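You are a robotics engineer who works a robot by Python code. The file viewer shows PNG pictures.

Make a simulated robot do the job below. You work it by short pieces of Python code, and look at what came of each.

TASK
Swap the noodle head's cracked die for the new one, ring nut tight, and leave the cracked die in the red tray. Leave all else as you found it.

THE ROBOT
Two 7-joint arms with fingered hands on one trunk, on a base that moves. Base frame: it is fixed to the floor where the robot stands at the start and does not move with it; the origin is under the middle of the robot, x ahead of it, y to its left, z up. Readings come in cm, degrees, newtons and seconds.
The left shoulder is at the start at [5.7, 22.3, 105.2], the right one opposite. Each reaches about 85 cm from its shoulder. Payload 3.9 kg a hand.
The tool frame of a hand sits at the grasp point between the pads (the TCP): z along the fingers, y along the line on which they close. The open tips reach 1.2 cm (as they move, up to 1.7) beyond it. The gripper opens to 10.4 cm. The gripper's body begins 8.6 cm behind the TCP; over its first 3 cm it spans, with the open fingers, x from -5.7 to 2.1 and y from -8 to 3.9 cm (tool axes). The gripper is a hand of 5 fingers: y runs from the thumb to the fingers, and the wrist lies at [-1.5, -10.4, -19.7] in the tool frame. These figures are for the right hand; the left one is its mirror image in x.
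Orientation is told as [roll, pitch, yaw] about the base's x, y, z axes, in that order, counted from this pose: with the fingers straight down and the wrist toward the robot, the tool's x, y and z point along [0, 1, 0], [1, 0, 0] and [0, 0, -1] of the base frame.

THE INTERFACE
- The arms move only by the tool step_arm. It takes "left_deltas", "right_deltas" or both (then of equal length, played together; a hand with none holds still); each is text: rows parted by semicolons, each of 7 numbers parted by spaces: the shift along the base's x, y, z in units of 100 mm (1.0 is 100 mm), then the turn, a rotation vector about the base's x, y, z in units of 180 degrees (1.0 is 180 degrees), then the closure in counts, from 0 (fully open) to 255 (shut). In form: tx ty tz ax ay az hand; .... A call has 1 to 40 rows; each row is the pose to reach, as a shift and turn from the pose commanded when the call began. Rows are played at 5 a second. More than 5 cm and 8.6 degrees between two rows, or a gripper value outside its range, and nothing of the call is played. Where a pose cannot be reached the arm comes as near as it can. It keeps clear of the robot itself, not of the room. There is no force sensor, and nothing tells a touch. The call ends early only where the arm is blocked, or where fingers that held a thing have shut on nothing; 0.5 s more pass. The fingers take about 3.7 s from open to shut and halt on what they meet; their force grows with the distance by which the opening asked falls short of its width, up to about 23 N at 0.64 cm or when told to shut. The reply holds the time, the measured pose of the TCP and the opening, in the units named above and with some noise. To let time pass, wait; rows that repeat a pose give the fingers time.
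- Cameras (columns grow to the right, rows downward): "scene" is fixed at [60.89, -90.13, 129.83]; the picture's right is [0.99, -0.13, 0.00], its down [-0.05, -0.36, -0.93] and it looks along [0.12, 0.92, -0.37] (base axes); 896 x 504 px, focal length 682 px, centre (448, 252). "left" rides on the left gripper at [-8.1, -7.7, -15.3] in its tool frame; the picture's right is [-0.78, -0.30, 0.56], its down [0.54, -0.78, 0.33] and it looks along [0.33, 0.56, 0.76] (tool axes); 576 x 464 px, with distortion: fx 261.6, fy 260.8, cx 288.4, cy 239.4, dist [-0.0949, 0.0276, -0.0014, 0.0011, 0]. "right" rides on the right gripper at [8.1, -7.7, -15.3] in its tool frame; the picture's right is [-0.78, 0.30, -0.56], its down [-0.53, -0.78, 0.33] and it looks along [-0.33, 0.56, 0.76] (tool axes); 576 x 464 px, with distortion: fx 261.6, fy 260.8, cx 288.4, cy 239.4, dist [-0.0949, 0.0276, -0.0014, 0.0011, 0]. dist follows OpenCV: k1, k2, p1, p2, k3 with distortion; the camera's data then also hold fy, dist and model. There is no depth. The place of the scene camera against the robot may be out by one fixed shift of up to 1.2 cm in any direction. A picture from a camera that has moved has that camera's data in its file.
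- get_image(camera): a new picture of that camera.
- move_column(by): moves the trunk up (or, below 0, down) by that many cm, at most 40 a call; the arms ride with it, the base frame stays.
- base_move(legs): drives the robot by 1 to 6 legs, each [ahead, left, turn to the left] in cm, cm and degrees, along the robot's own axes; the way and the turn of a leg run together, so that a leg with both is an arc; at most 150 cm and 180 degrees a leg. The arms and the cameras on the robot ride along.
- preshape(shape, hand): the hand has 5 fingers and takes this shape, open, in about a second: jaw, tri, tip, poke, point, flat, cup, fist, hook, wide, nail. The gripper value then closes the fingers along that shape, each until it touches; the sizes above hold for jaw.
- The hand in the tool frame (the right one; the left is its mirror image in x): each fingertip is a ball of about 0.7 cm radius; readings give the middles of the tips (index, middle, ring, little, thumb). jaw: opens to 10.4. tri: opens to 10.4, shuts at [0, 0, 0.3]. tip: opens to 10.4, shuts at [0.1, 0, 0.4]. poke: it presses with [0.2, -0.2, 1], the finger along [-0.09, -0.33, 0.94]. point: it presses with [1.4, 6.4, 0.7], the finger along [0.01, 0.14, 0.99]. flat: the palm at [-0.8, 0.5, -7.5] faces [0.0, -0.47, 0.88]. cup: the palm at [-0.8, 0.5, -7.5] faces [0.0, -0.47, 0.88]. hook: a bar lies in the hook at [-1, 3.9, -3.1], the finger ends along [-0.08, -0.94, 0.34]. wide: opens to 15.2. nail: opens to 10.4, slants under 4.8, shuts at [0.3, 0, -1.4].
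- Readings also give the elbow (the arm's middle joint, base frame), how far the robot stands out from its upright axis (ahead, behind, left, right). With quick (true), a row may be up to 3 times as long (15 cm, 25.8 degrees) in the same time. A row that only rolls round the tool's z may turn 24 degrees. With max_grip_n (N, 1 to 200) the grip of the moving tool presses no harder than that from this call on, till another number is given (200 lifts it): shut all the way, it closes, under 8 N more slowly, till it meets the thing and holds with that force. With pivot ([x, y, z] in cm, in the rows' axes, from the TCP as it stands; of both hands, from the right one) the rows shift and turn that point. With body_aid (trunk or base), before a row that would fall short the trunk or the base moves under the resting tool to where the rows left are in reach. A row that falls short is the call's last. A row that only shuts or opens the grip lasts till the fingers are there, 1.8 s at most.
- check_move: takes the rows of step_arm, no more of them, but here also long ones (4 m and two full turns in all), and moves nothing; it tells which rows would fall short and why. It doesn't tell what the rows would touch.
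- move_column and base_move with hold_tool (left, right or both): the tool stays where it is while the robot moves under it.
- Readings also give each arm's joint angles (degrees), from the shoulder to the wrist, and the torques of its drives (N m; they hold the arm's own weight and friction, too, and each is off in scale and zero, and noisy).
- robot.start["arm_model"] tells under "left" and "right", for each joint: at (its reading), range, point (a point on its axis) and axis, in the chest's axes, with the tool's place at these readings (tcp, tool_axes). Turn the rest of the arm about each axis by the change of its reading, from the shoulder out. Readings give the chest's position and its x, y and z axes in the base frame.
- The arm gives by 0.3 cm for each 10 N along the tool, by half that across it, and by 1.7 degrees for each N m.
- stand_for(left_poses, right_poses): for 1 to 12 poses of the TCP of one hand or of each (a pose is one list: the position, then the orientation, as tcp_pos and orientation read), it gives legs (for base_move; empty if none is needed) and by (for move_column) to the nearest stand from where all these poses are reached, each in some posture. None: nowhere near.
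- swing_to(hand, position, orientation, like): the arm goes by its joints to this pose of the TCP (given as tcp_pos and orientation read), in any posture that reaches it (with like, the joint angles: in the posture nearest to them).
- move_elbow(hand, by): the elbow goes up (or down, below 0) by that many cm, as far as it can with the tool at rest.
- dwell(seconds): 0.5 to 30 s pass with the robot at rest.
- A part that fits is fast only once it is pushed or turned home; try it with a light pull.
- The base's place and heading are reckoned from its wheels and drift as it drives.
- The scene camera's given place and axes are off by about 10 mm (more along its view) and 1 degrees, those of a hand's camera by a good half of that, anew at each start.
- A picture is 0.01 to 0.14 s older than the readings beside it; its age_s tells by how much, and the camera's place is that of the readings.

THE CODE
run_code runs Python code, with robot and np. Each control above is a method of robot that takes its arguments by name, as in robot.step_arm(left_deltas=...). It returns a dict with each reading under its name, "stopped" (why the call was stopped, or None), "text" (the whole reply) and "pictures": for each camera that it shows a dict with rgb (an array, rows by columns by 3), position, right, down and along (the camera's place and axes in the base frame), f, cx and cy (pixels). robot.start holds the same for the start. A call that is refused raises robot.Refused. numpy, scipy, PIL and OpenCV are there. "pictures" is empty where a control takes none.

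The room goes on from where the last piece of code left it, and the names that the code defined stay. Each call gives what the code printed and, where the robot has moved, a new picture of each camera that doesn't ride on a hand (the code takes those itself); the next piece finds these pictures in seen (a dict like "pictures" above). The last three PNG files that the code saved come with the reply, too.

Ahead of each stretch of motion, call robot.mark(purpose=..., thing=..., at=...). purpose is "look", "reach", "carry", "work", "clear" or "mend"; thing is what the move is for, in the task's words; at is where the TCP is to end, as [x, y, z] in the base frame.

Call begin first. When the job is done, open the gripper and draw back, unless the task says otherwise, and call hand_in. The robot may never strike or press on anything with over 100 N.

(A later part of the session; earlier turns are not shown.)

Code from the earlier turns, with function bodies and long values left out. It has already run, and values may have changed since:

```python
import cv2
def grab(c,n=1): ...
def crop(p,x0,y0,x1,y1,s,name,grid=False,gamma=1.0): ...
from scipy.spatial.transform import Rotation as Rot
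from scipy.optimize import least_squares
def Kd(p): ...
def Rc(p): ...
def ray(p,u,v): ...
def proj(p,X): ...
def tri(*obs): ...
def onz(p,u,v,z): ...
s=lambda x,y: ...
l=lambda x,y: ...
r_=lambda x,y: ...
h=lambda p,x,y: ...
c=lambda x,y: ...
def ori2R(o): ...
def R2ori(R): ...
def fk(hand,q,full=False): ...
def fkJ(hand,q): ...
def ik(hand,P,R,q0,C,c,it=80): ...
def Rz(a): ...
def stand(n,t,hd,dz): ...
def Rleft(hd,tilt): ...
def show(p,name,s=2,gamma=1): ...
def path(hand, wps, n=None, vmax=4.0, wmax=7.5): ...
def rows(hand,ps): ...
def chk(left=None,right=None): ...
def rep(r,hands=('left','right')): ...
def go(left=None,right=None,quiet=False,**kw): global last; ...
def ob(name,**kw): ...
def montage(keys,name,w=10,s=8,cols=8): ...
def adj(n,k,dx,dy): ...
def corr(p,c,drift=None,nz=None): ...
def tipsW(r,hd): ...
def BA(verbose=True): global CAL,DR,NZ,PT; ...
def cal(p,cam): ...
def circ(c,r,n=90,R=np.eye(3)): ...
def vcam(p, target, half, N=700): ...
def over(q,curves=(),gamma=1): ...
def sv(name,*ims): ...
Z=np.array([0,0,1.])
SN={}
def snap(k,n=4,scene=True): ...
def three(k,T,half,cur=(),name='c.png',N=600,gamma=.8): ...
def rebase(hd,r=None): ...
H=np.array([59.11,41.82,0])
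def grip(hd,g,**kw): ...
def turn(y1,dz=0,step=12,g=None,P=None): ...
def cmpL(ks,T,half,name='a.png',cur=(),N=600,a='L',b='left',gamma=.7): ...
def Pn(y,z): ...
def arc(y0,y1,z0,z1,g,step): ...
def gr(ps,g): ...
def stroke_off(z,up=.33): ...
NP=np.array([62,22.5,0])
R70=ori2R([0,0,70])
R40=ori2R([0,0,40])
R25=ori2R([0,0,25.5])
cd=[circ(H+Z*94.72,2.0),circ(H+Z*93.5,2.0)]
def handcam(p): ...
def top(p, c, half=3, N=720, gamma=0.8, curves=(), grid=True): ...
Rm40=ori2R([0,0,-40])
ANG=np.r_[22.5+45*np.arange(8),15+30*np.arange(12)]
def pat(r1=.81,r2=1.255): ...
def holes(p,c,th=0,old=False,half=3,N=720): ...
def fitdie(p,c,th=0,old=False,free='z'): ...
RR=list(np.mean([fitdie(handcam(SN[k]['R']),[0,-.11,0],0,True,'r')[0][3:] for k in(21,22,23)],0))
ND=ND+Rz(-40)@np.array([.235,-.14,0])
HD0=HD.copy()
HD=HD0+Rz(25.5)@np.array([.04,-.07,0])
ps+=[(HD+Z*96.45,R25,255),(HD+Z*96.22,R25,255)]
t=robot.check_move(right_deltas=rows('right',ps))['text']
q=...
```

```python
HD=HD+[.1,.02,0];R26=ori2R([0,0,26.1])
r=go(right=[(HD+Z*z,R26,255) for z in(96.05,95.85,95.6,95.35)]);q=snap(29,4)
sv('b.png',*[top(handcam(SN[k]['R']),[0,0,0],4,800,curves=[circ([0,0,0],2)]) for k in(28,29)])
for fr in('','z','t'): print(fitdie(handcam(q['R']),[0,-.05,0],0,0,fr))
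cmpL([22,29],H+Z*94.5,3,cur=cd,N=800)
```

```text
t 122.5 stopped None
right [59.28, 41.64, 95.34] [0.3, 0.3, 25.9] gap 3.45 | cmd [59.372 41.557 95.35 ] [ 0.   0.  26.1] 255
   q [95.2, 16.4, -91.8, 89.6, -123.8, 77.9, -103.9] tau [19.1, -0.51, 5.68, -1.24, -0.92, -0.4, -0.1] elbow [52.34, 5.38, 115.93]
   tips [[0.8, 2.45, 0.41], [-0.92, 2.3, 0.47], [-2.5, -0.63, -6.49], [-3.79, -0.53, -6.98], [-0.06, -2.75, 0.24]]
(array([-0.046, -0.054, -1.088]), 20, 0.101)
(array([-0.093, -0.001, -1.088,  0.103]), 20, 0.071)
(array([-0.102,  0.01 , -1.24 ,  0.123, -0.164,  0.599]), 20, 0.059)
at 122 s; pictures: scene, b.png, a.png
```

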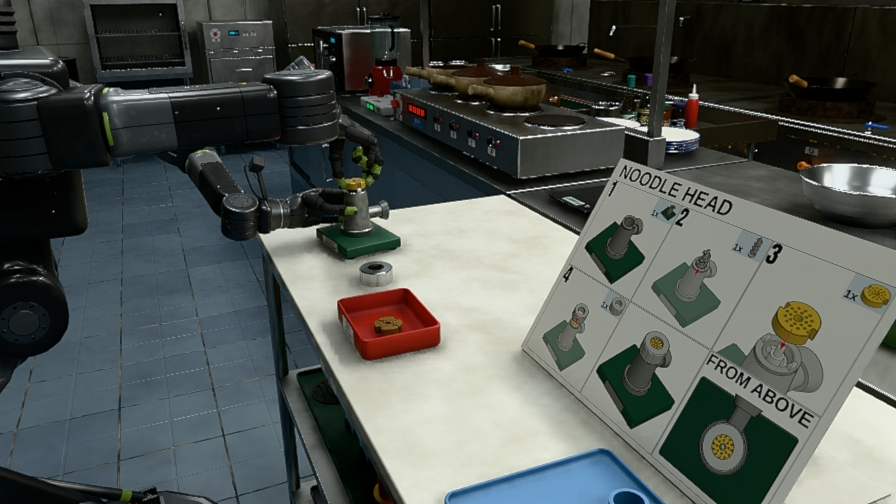

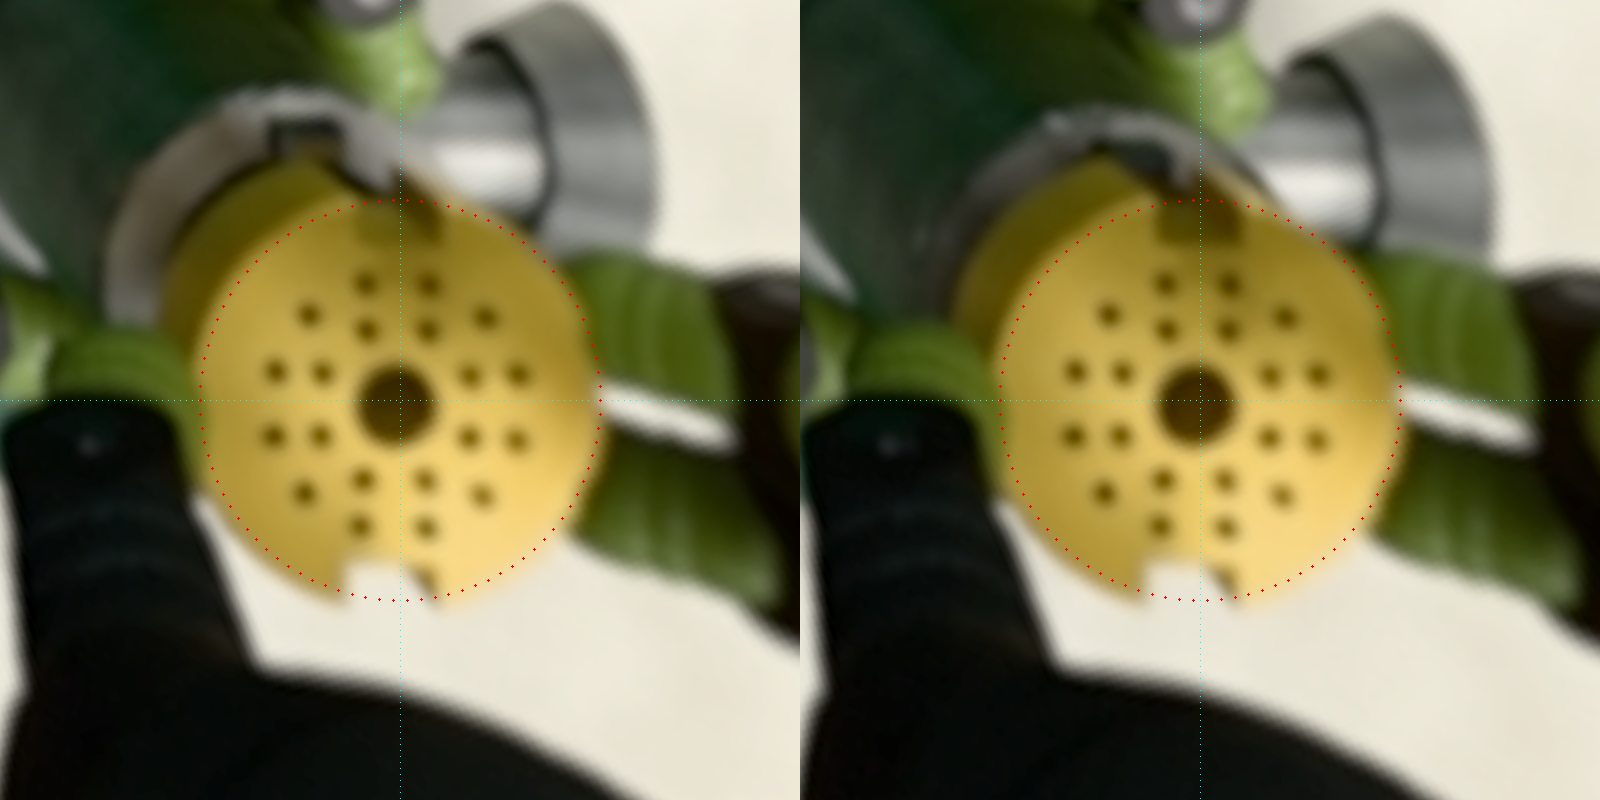

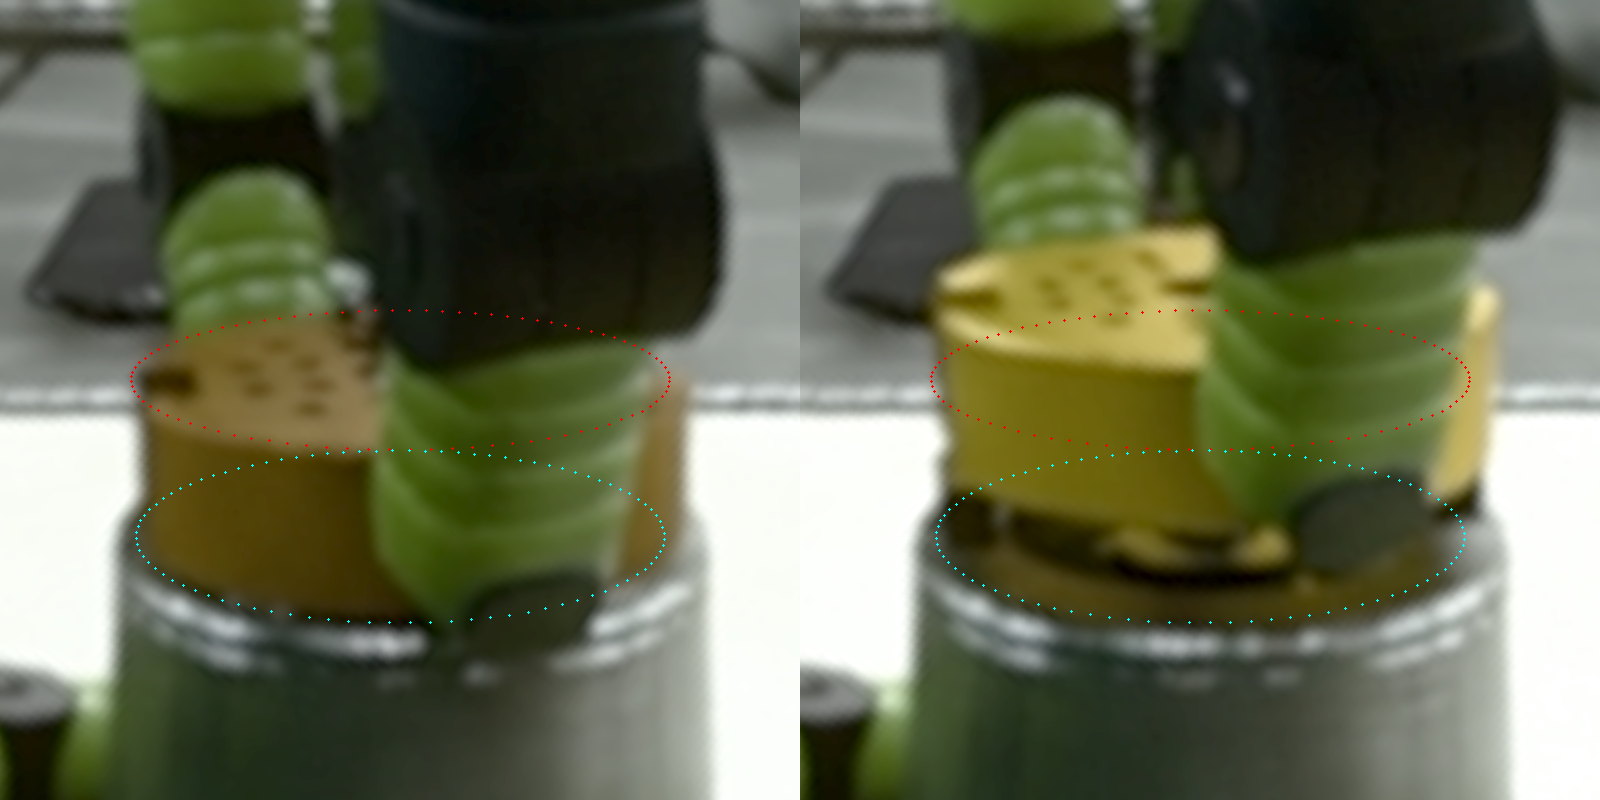

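```python
HD=HD+[-.01,.04,0]
r=go(right=[(HD+Z*z,R26,255) for z in(95.15,94.95,94.75,94.6,94.48)]);q=snap(30,4)
sv('b.png',*[top(handcam(SN[k]['R']),[0,0,0],4,800,curves=[circ([0,0,0],2)]) for k in(22,30)])
for fr in('','z','t'): print(fitdie(handcam(q['R']),[0,-.08,0],0,0,fr))
cmpL([22,30],H+Z*94.5,3,cur=cd,N=800)
```

```text
t 123.6 stopped None
right [59.36, 41.73, 94.7] [0.4, 0.2, 26.0] gap 3.45 | cmd [59.362 41.597 94.48 ] [ 0.   0.  26.1] 255
   q [94.6, 16.3, -92.2, 89.4, -124.4, 77.3, -103.5] tau [17.12, -0.1, 4.69, -1.78, -0.82, -0.41, -0.19] elbow [52.55, 5.36, 115.65]
   tips [[0.8, 2.45, 0.41], [-0.92, 2.3, 0.47], [-2.5, -0.63, -6.49], [-3.79, -0.53, -6.98], [-0.06, -2.75, 0.24]]
(array([-0.042, -0.066, -1.006]), 20, 0.108)
(array([-0.095, -0.006, -1.006,  0.115]), 20, 0.073)
(array([-0.117,  0.019, -1.1  ,  0.164,  0.277,  0.701]), 20, 0.056)
at 124 s; pictures: scene, b.png, a.png
```

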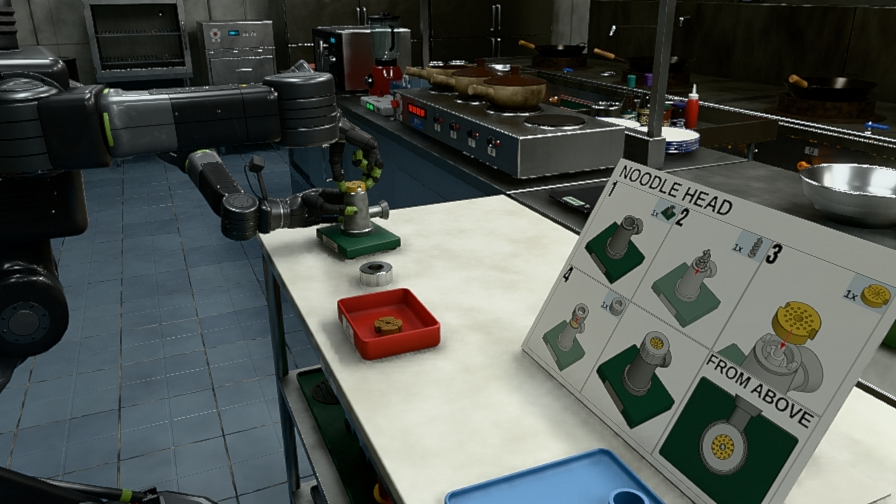

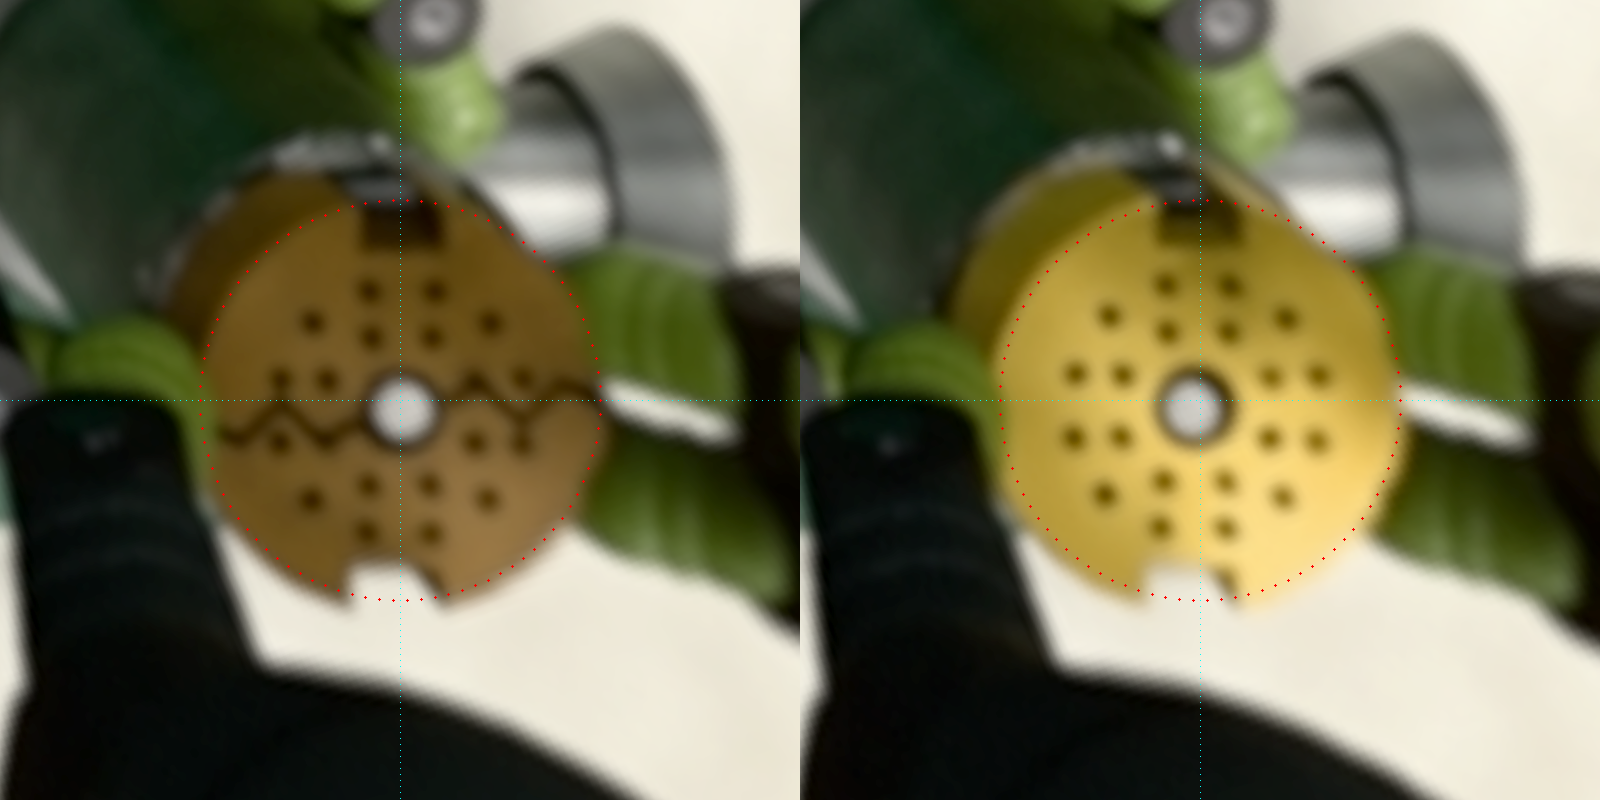

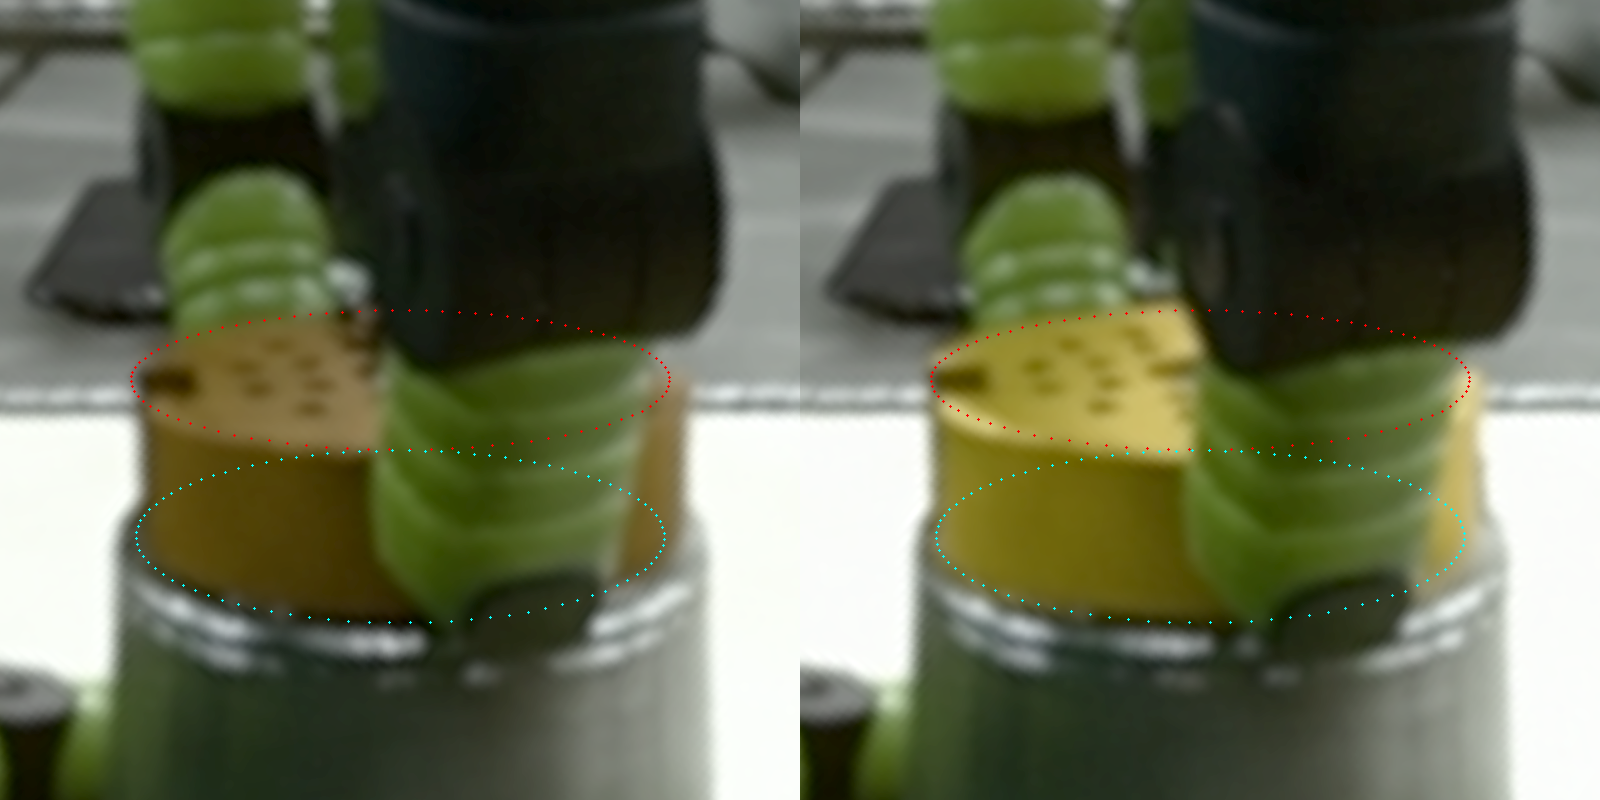

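```python
robot.mark(purpose='clear',thing='new die',at=[float(HD[0]),float(HD[1]),94.6])
r=go(right=[(HD+Z*94.48,R26,115)],quiet=True)
robot.mark(purpose='reach',thing='ring nut',at=[62,22.5,83.8])
ps=path('right',[(HD+Z*97.8,R26,100),([60.2,35,98.5],ori2R([0,0,30]),80),([61.8,24,92],ori2R([0,0,38]),62),(NP+Z*86.5,R40,62),(NP+Z*83.8,R40,70)],vmax=3.0)
r=go(right=ps);q=snap(31,5)
cmpL([19,31],H+Z*94,3,cur=cd,N=800)
cn=[circ([0,-.1,.85],1.45),circ([0,-.1,.85],2.8)]
sv('b.png',*[top(handcam(SN[k]['R']),[0,0,.85],4,600,curves=cn) for k in(17,19,31)])
```

```text
t 128.3 stopped None
right [61.93, 22.63, 83.81] [0.3, 0.4, 40.3] gap 7.75 | cmd [62.  22.5 83.8] [ 0.  0. 40.] 70
   q [81.5, 51.5, -95.8, 109.5, -132.7, 54.3, -123.2] tau [14.61, 1.23, 5.47, -0.04, -0.86, -0.69, -0.07] elbow [50.1, -14.6, 110.13]
   tips [[0.88, 4.51, 0.43], [-0.89, 4.44, 0.41], [-2.42, -0.71, -5.58], [-3.63, -0.78, -6.21], [-0.05, -4.81, 0.32]]
at 128 s; pictures: scene, a.png, b.png
```

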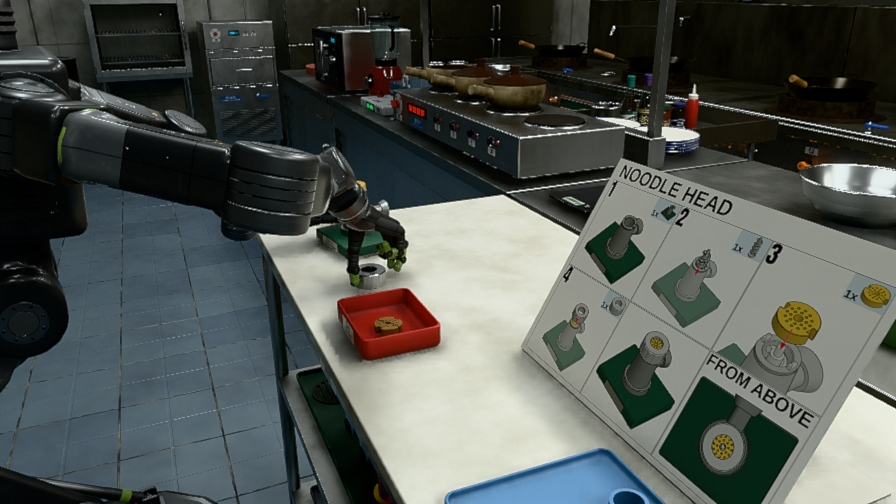

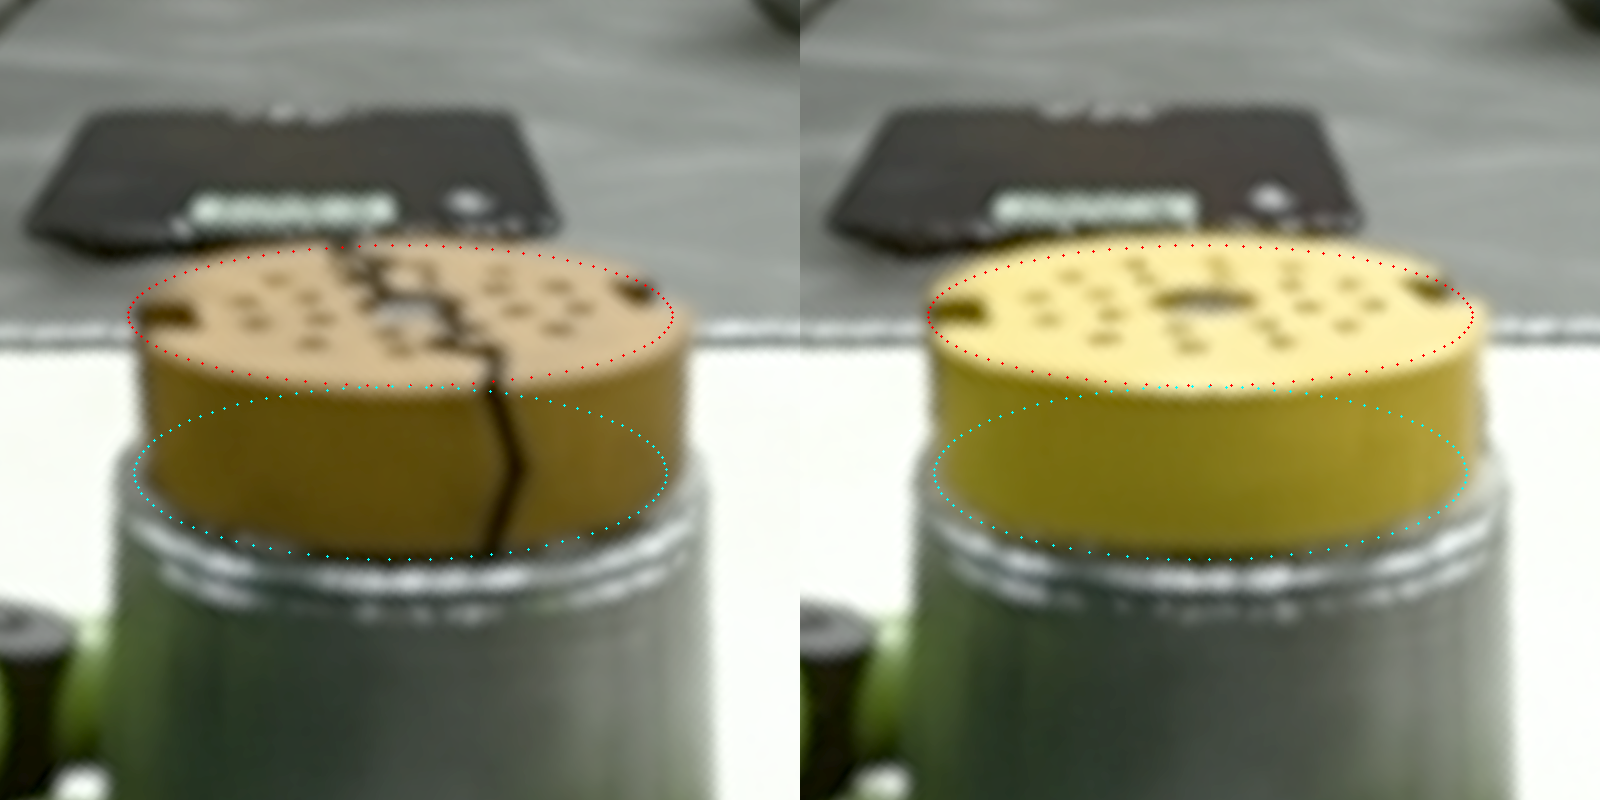

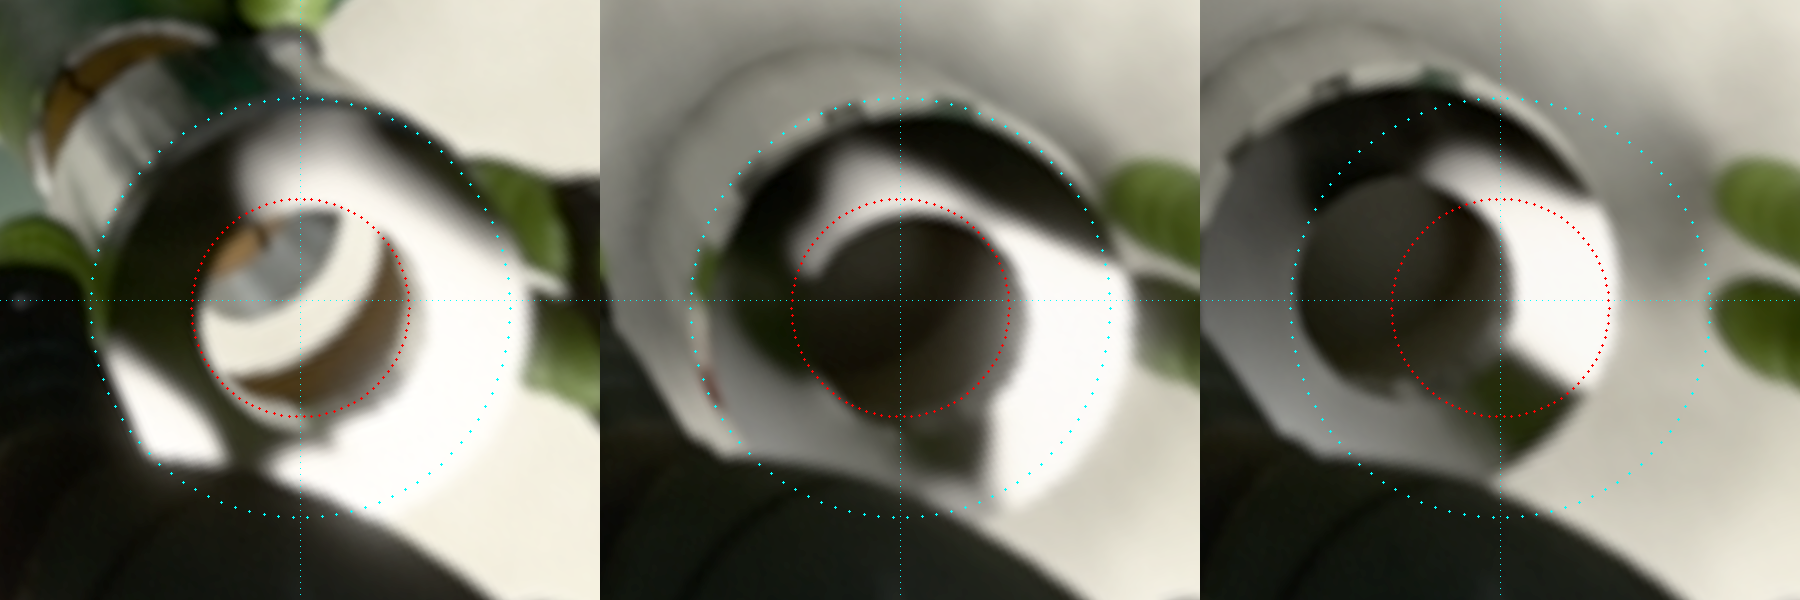

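```python
show(q['R'],'a.png')
cmpL([19,30,31],NP+Z*84,6,'b.png',a='S',b='scene',cur=[circ(NP+Z*82.05,2.85),circ(NP+Z*84.6,2.85)])
def nutc(x,y,z=.85): return [circ([x,y,z],1.45),circ([x,y,z],2.8),circ([x,y,z-2.55],2.85)]
sv('c.png',top(handcam(SN[19]['R']),[0,0,.85],5.5,800,curves=nutc(.2,-.3)),top(handcam(SN[31]['R']),[0,0,.85],5.5,800,curves=nutc(-1.24,.18)))
```

```text
at 128 s; pictures: a.png, b.png, c.png
```

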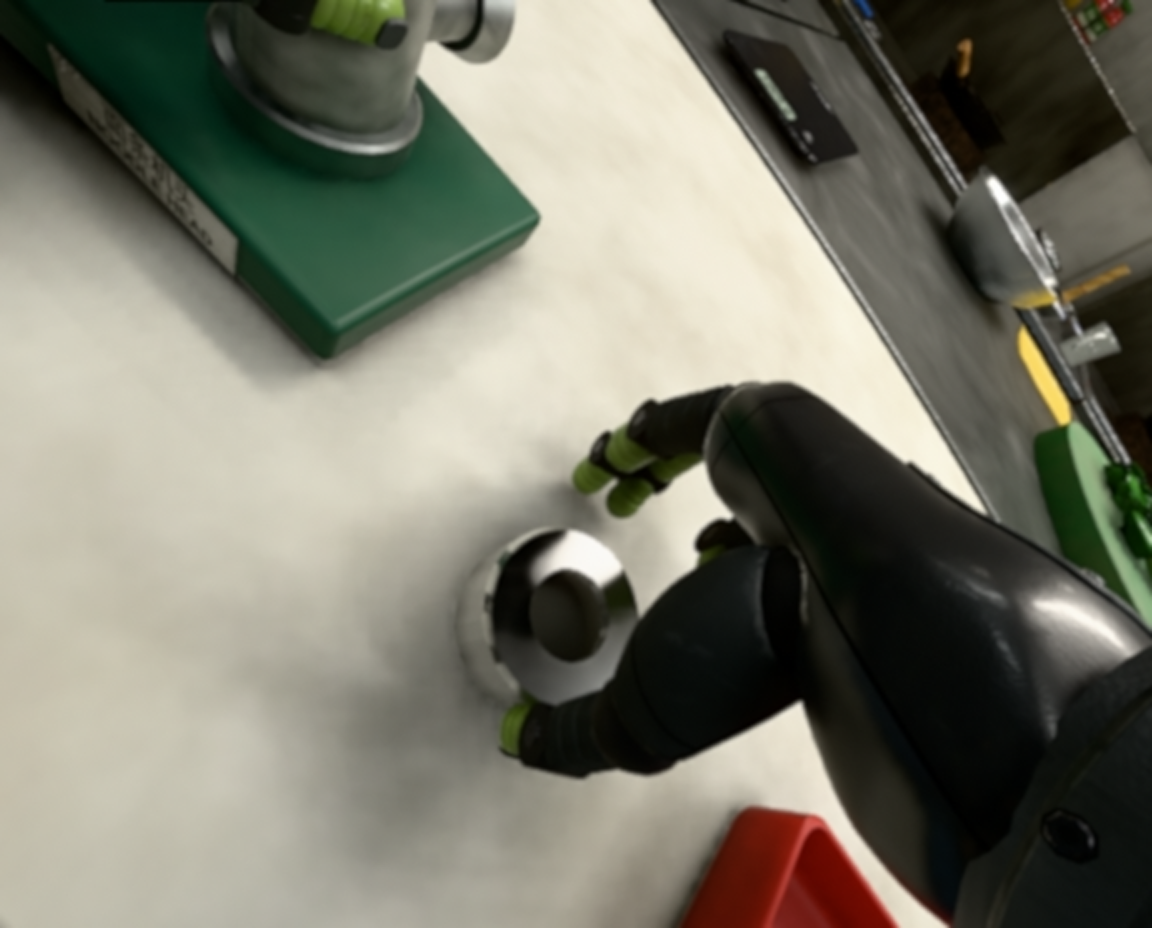

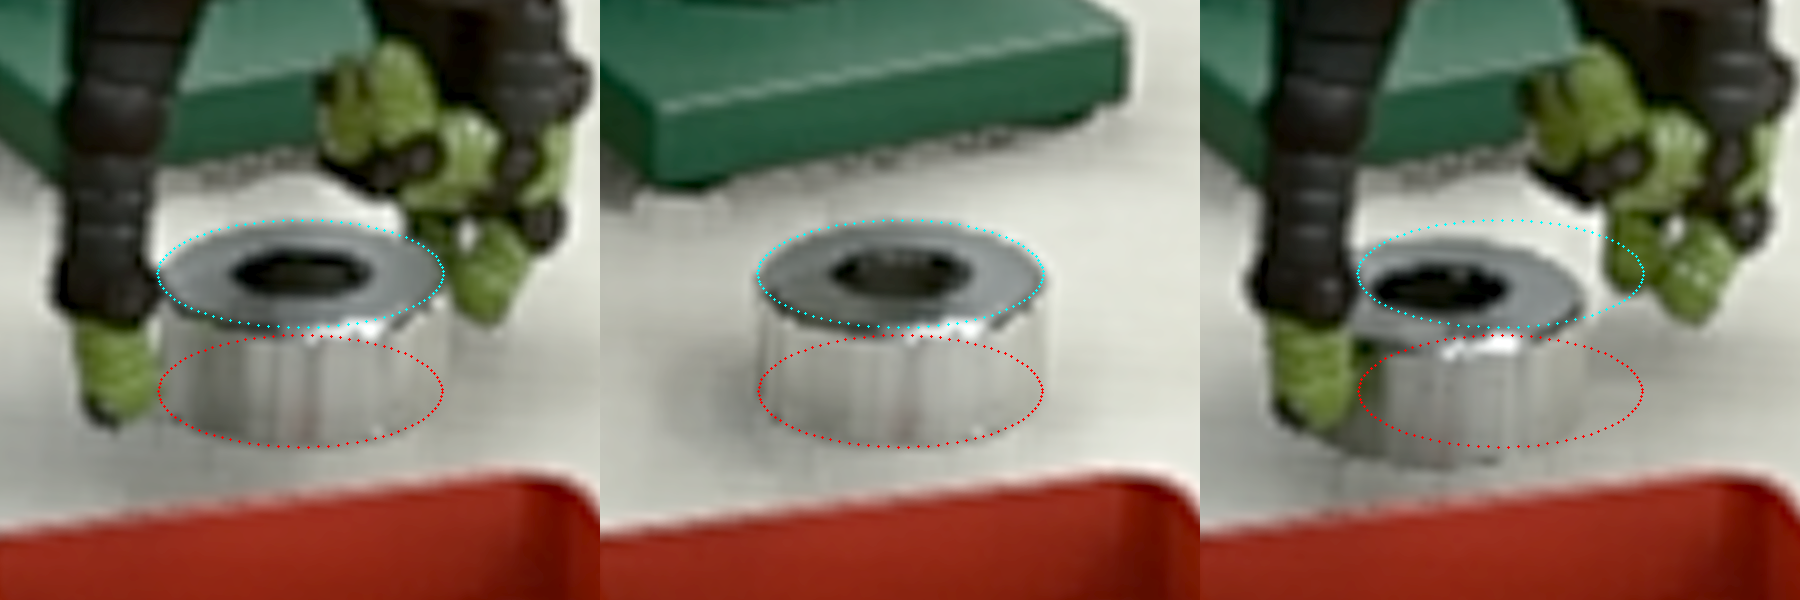

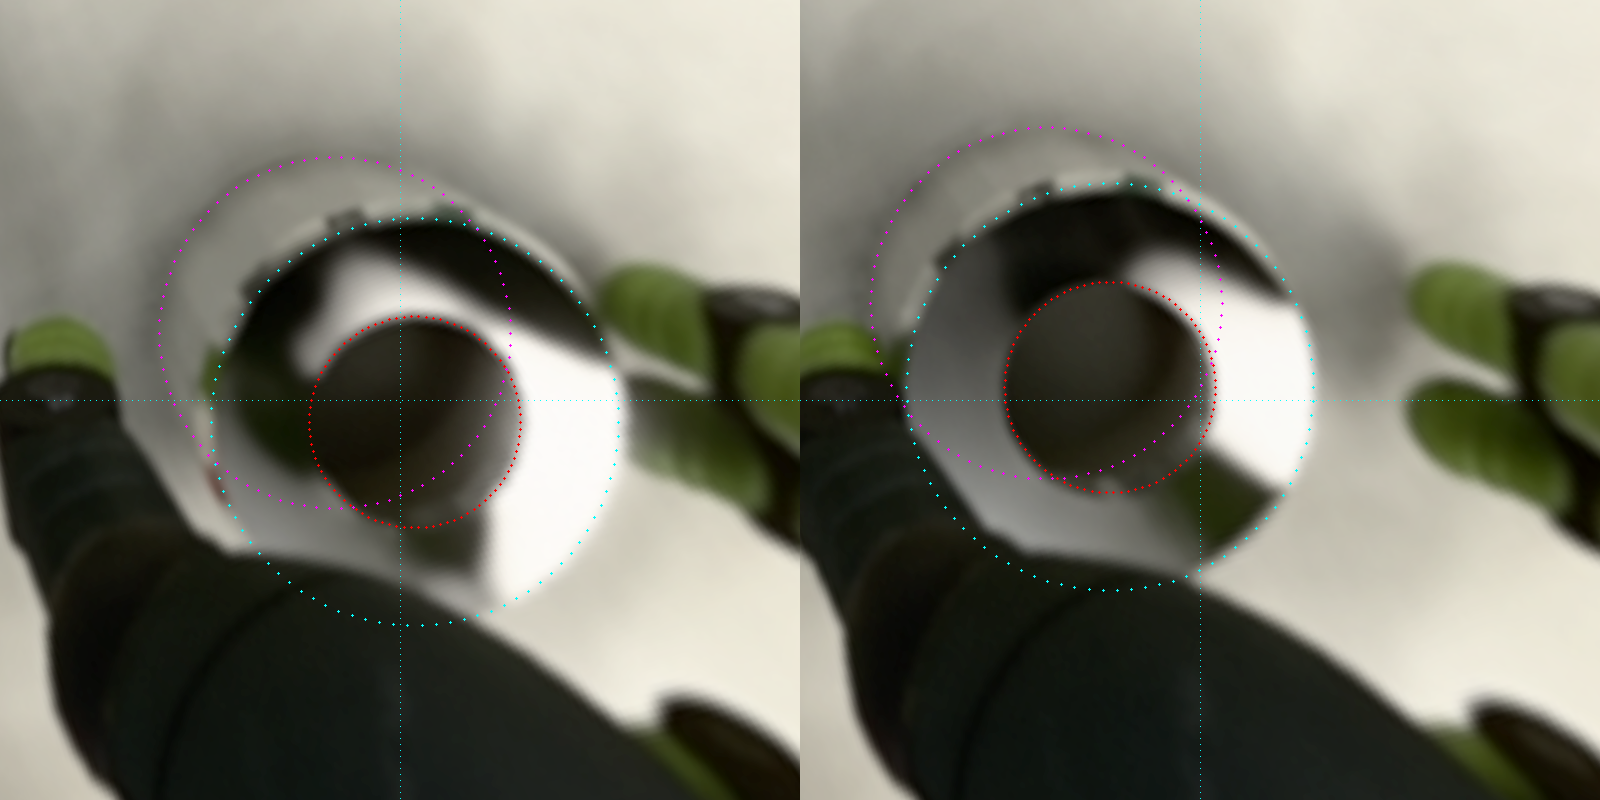

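```python
NP2=NP+Rz(40)@np.array([-1.38,.42,0])
robot.mark(purpose='reach',thing='ring nut',at=[float(NP2[0]),float(NP2[1]),83.8])
r=go(right=[((NP+NP2)/2+Z*83.8,R40,70),(NP2+Z*83.8,R40,70)],max_grip_n=200);q=snap(32,3)
r=grip('right',255);q=snap(33,4)
sv('c.png',*[top(handcam(SN[k]['R']),[0,0,.85],5,600,curves=nutc(.2,-.3)) for k in(18,32,33)])
cmpL([18,32,33],NP2+Z*84,6,'b.png',a='S',b='scene',cur=[circ(NP2+Z*82.05,2.85),circ(NP2+Z*84.6,2.85)])
```

```text
t 130.1 stopped None
right [60.69, 21.95, 83.76] [0.4, 0.3, 40.1] gap 7.62 | cmd [60.673 21.935 83.8  ] [ 0.  0. 40.] 70
   q [80.9, 52.7, -95.7, 112.6, -134.6, 55.5, -121.1] tau [13.36, 0.58, 5.08, 0.27, -0.65, -0.42, -0.09] elbow [49.47, -15.53, 110.23]
   tips [[0.88, 4.51, 0.43], [-0.89, 4.44, 0.41], [-2.42, -0.71, -5.58], [-3.63, -0.78, -6.21], [-0.03, -4.62, 0.33]]
t 132.2 stopped None
right [60.67, 21.95, 83.73] [0.3, 0.4, 40.1] gap 4.65 | cmd [60.673 21.935 83.8  ] [ 0.  0. 40.] 255
   q [80.9, 52.6, -95.7, 112.6, -134.5, 55.5, -121.1] tau [14.77, 0.63, 5.22, 0.2, -0.57, -0.46, -0.15] elbow [49.47, -15.53, 110.23]
   tips [[0.91, 3.07, 0.45], [-0.82, 3.09, 0.49], [-2.5, -0.66, -6.17], [-3.61, -0.7, -6.7], [0.01, -3.61, 0.26]]
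at 132 s; pictures: scene, c.png, b.png
```

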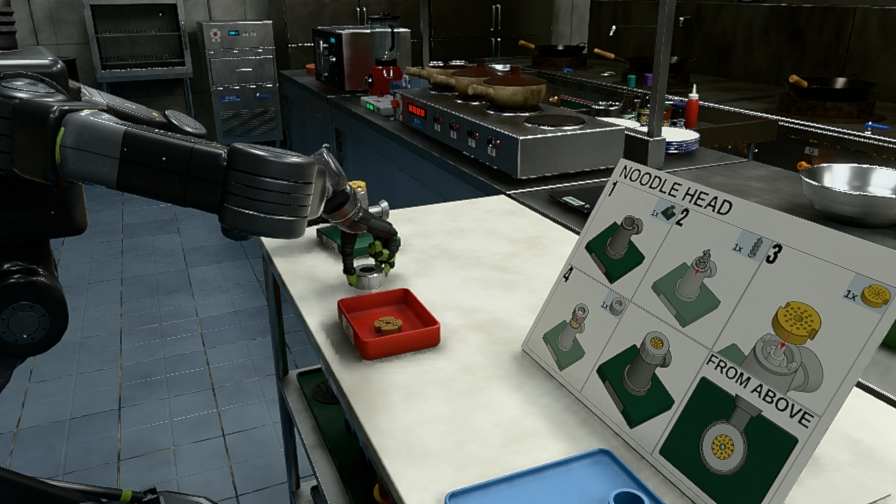

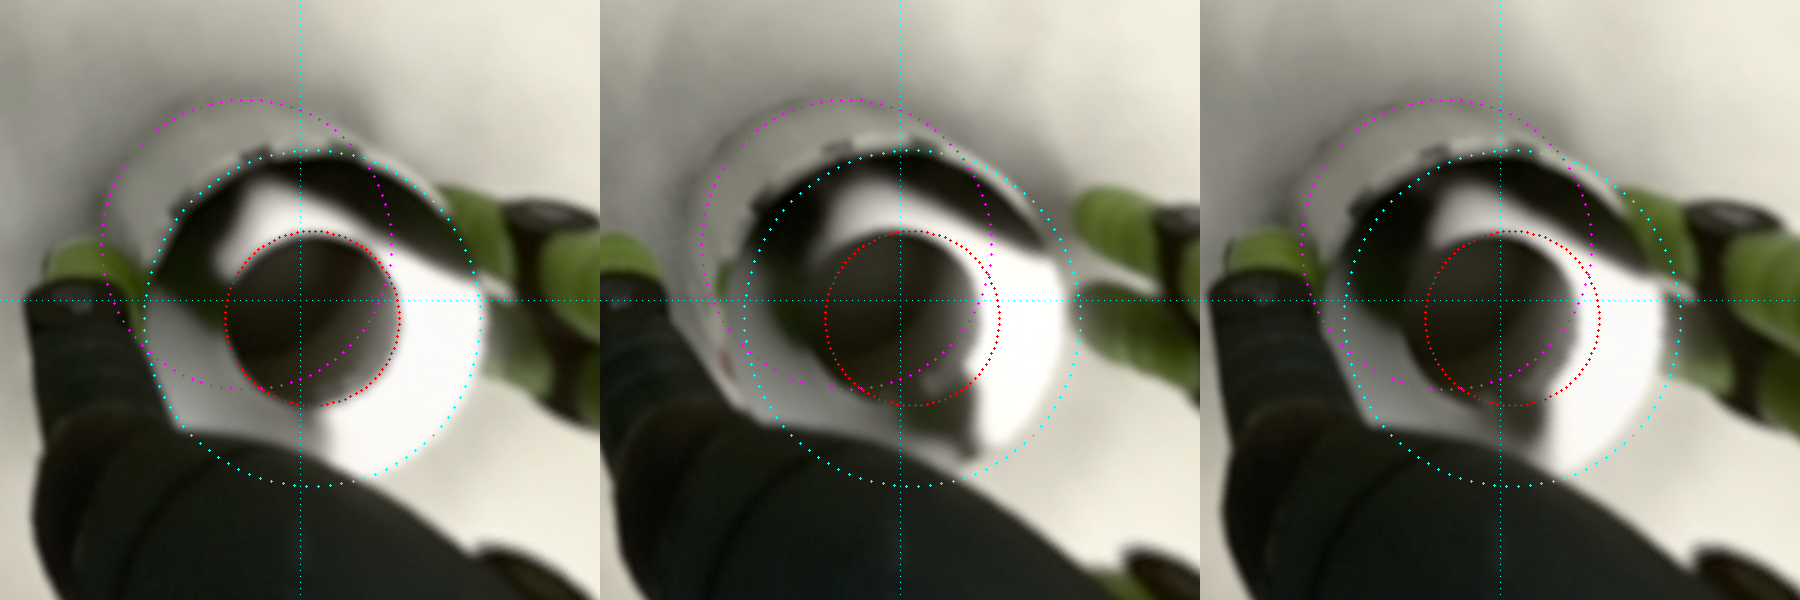

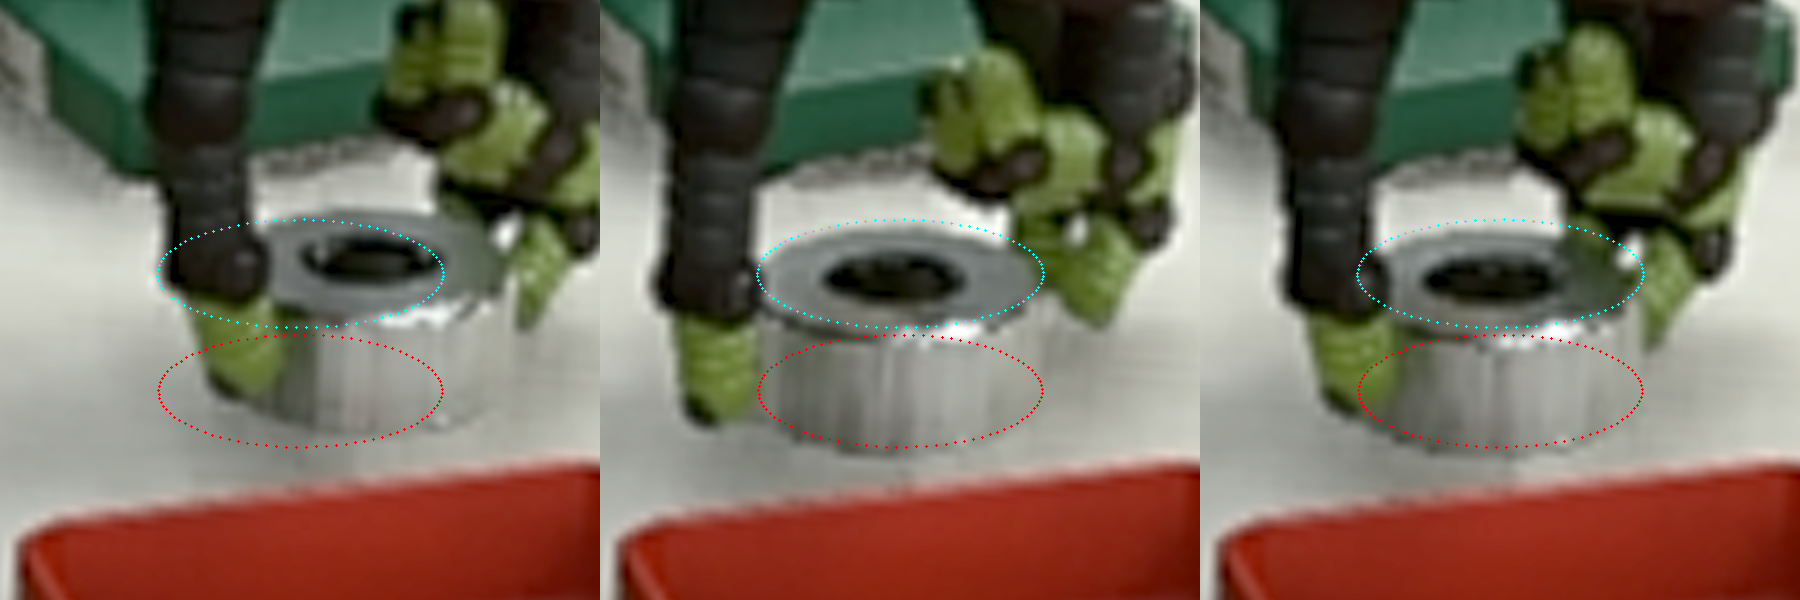

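```python
HN=np.array([59.19,41.62,0])+Rz(70)@np.array([.35,.03,0])
robot.mark(purpose='carry',thing='ring nut onto the noodle head',at=[float(HN[0]),float(HN[1]),94.8])
ps=path('right',[(NP2+Z*87,R40,255),([60.4,25,97],ori2R([0,0,52]),255),([59.6,37,100],ori2R([0,0,66]),255),(HN+Z*99,R70,255)],vmax=3.0)+[(HN+Z*98.4,R70,255)]
t=robot.check_move(right_deltas=rows('right',ps))['text'];print(t,len(ps))
if t.startswith('every'):
    r=go(right=ps);q=snap(34,5)
    cb=[circ(H+Z*93.5,2.25),circ(H+Z*96.65,2.9)]
    cmpL([17,34],H+Z*96,4.5,cur=cb,N=800);cmpL([17,34],H+Z*96,4.5,'b.png',cur=cb,N=800,a='S',b='scene')
    sv('c.png',*[top(handcam(SN[k]['R']),[0,0,.85],5,700,curves=nutc(.2,-.3)) for k in(17,34)])
```

```text
every row is in reach
right fingertips at the last pose, as now bent (base frame): [[59.4, 45.2, 98.0], [61.1, 44.7, 98.0], [61.4, 40.6, 104.5], [62.4, 40.2, 105.1], [58.0, 38.8, 98.1]] 13
t 135.4 stopped None
right [59.42, 42.12, 98.48] [0.3, 0.1, 69.9] gap 4.55 | cmd [59.282 41.959 98.4  ] [ 0.  0. 70.] 255
   q [96.4, 22.6, -88.3, 84.4, -98.9, 57.8, -160.5] tau [19.42, 0.28, 6.53, -0.8, -0.32, -1.08, -0.05] elbow [53.06, 1.65, 116.83]
   tips [[0.91, 3.07, 0.45], [-0.82, 3.16, 0.44], [-2.44, -0.5, -6.47], [-3.76, -0.64, -7.17], [-0.09, -3.68, 0.33]]
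at 135 s; pictures: scene, a.png, b.png, c.png
```

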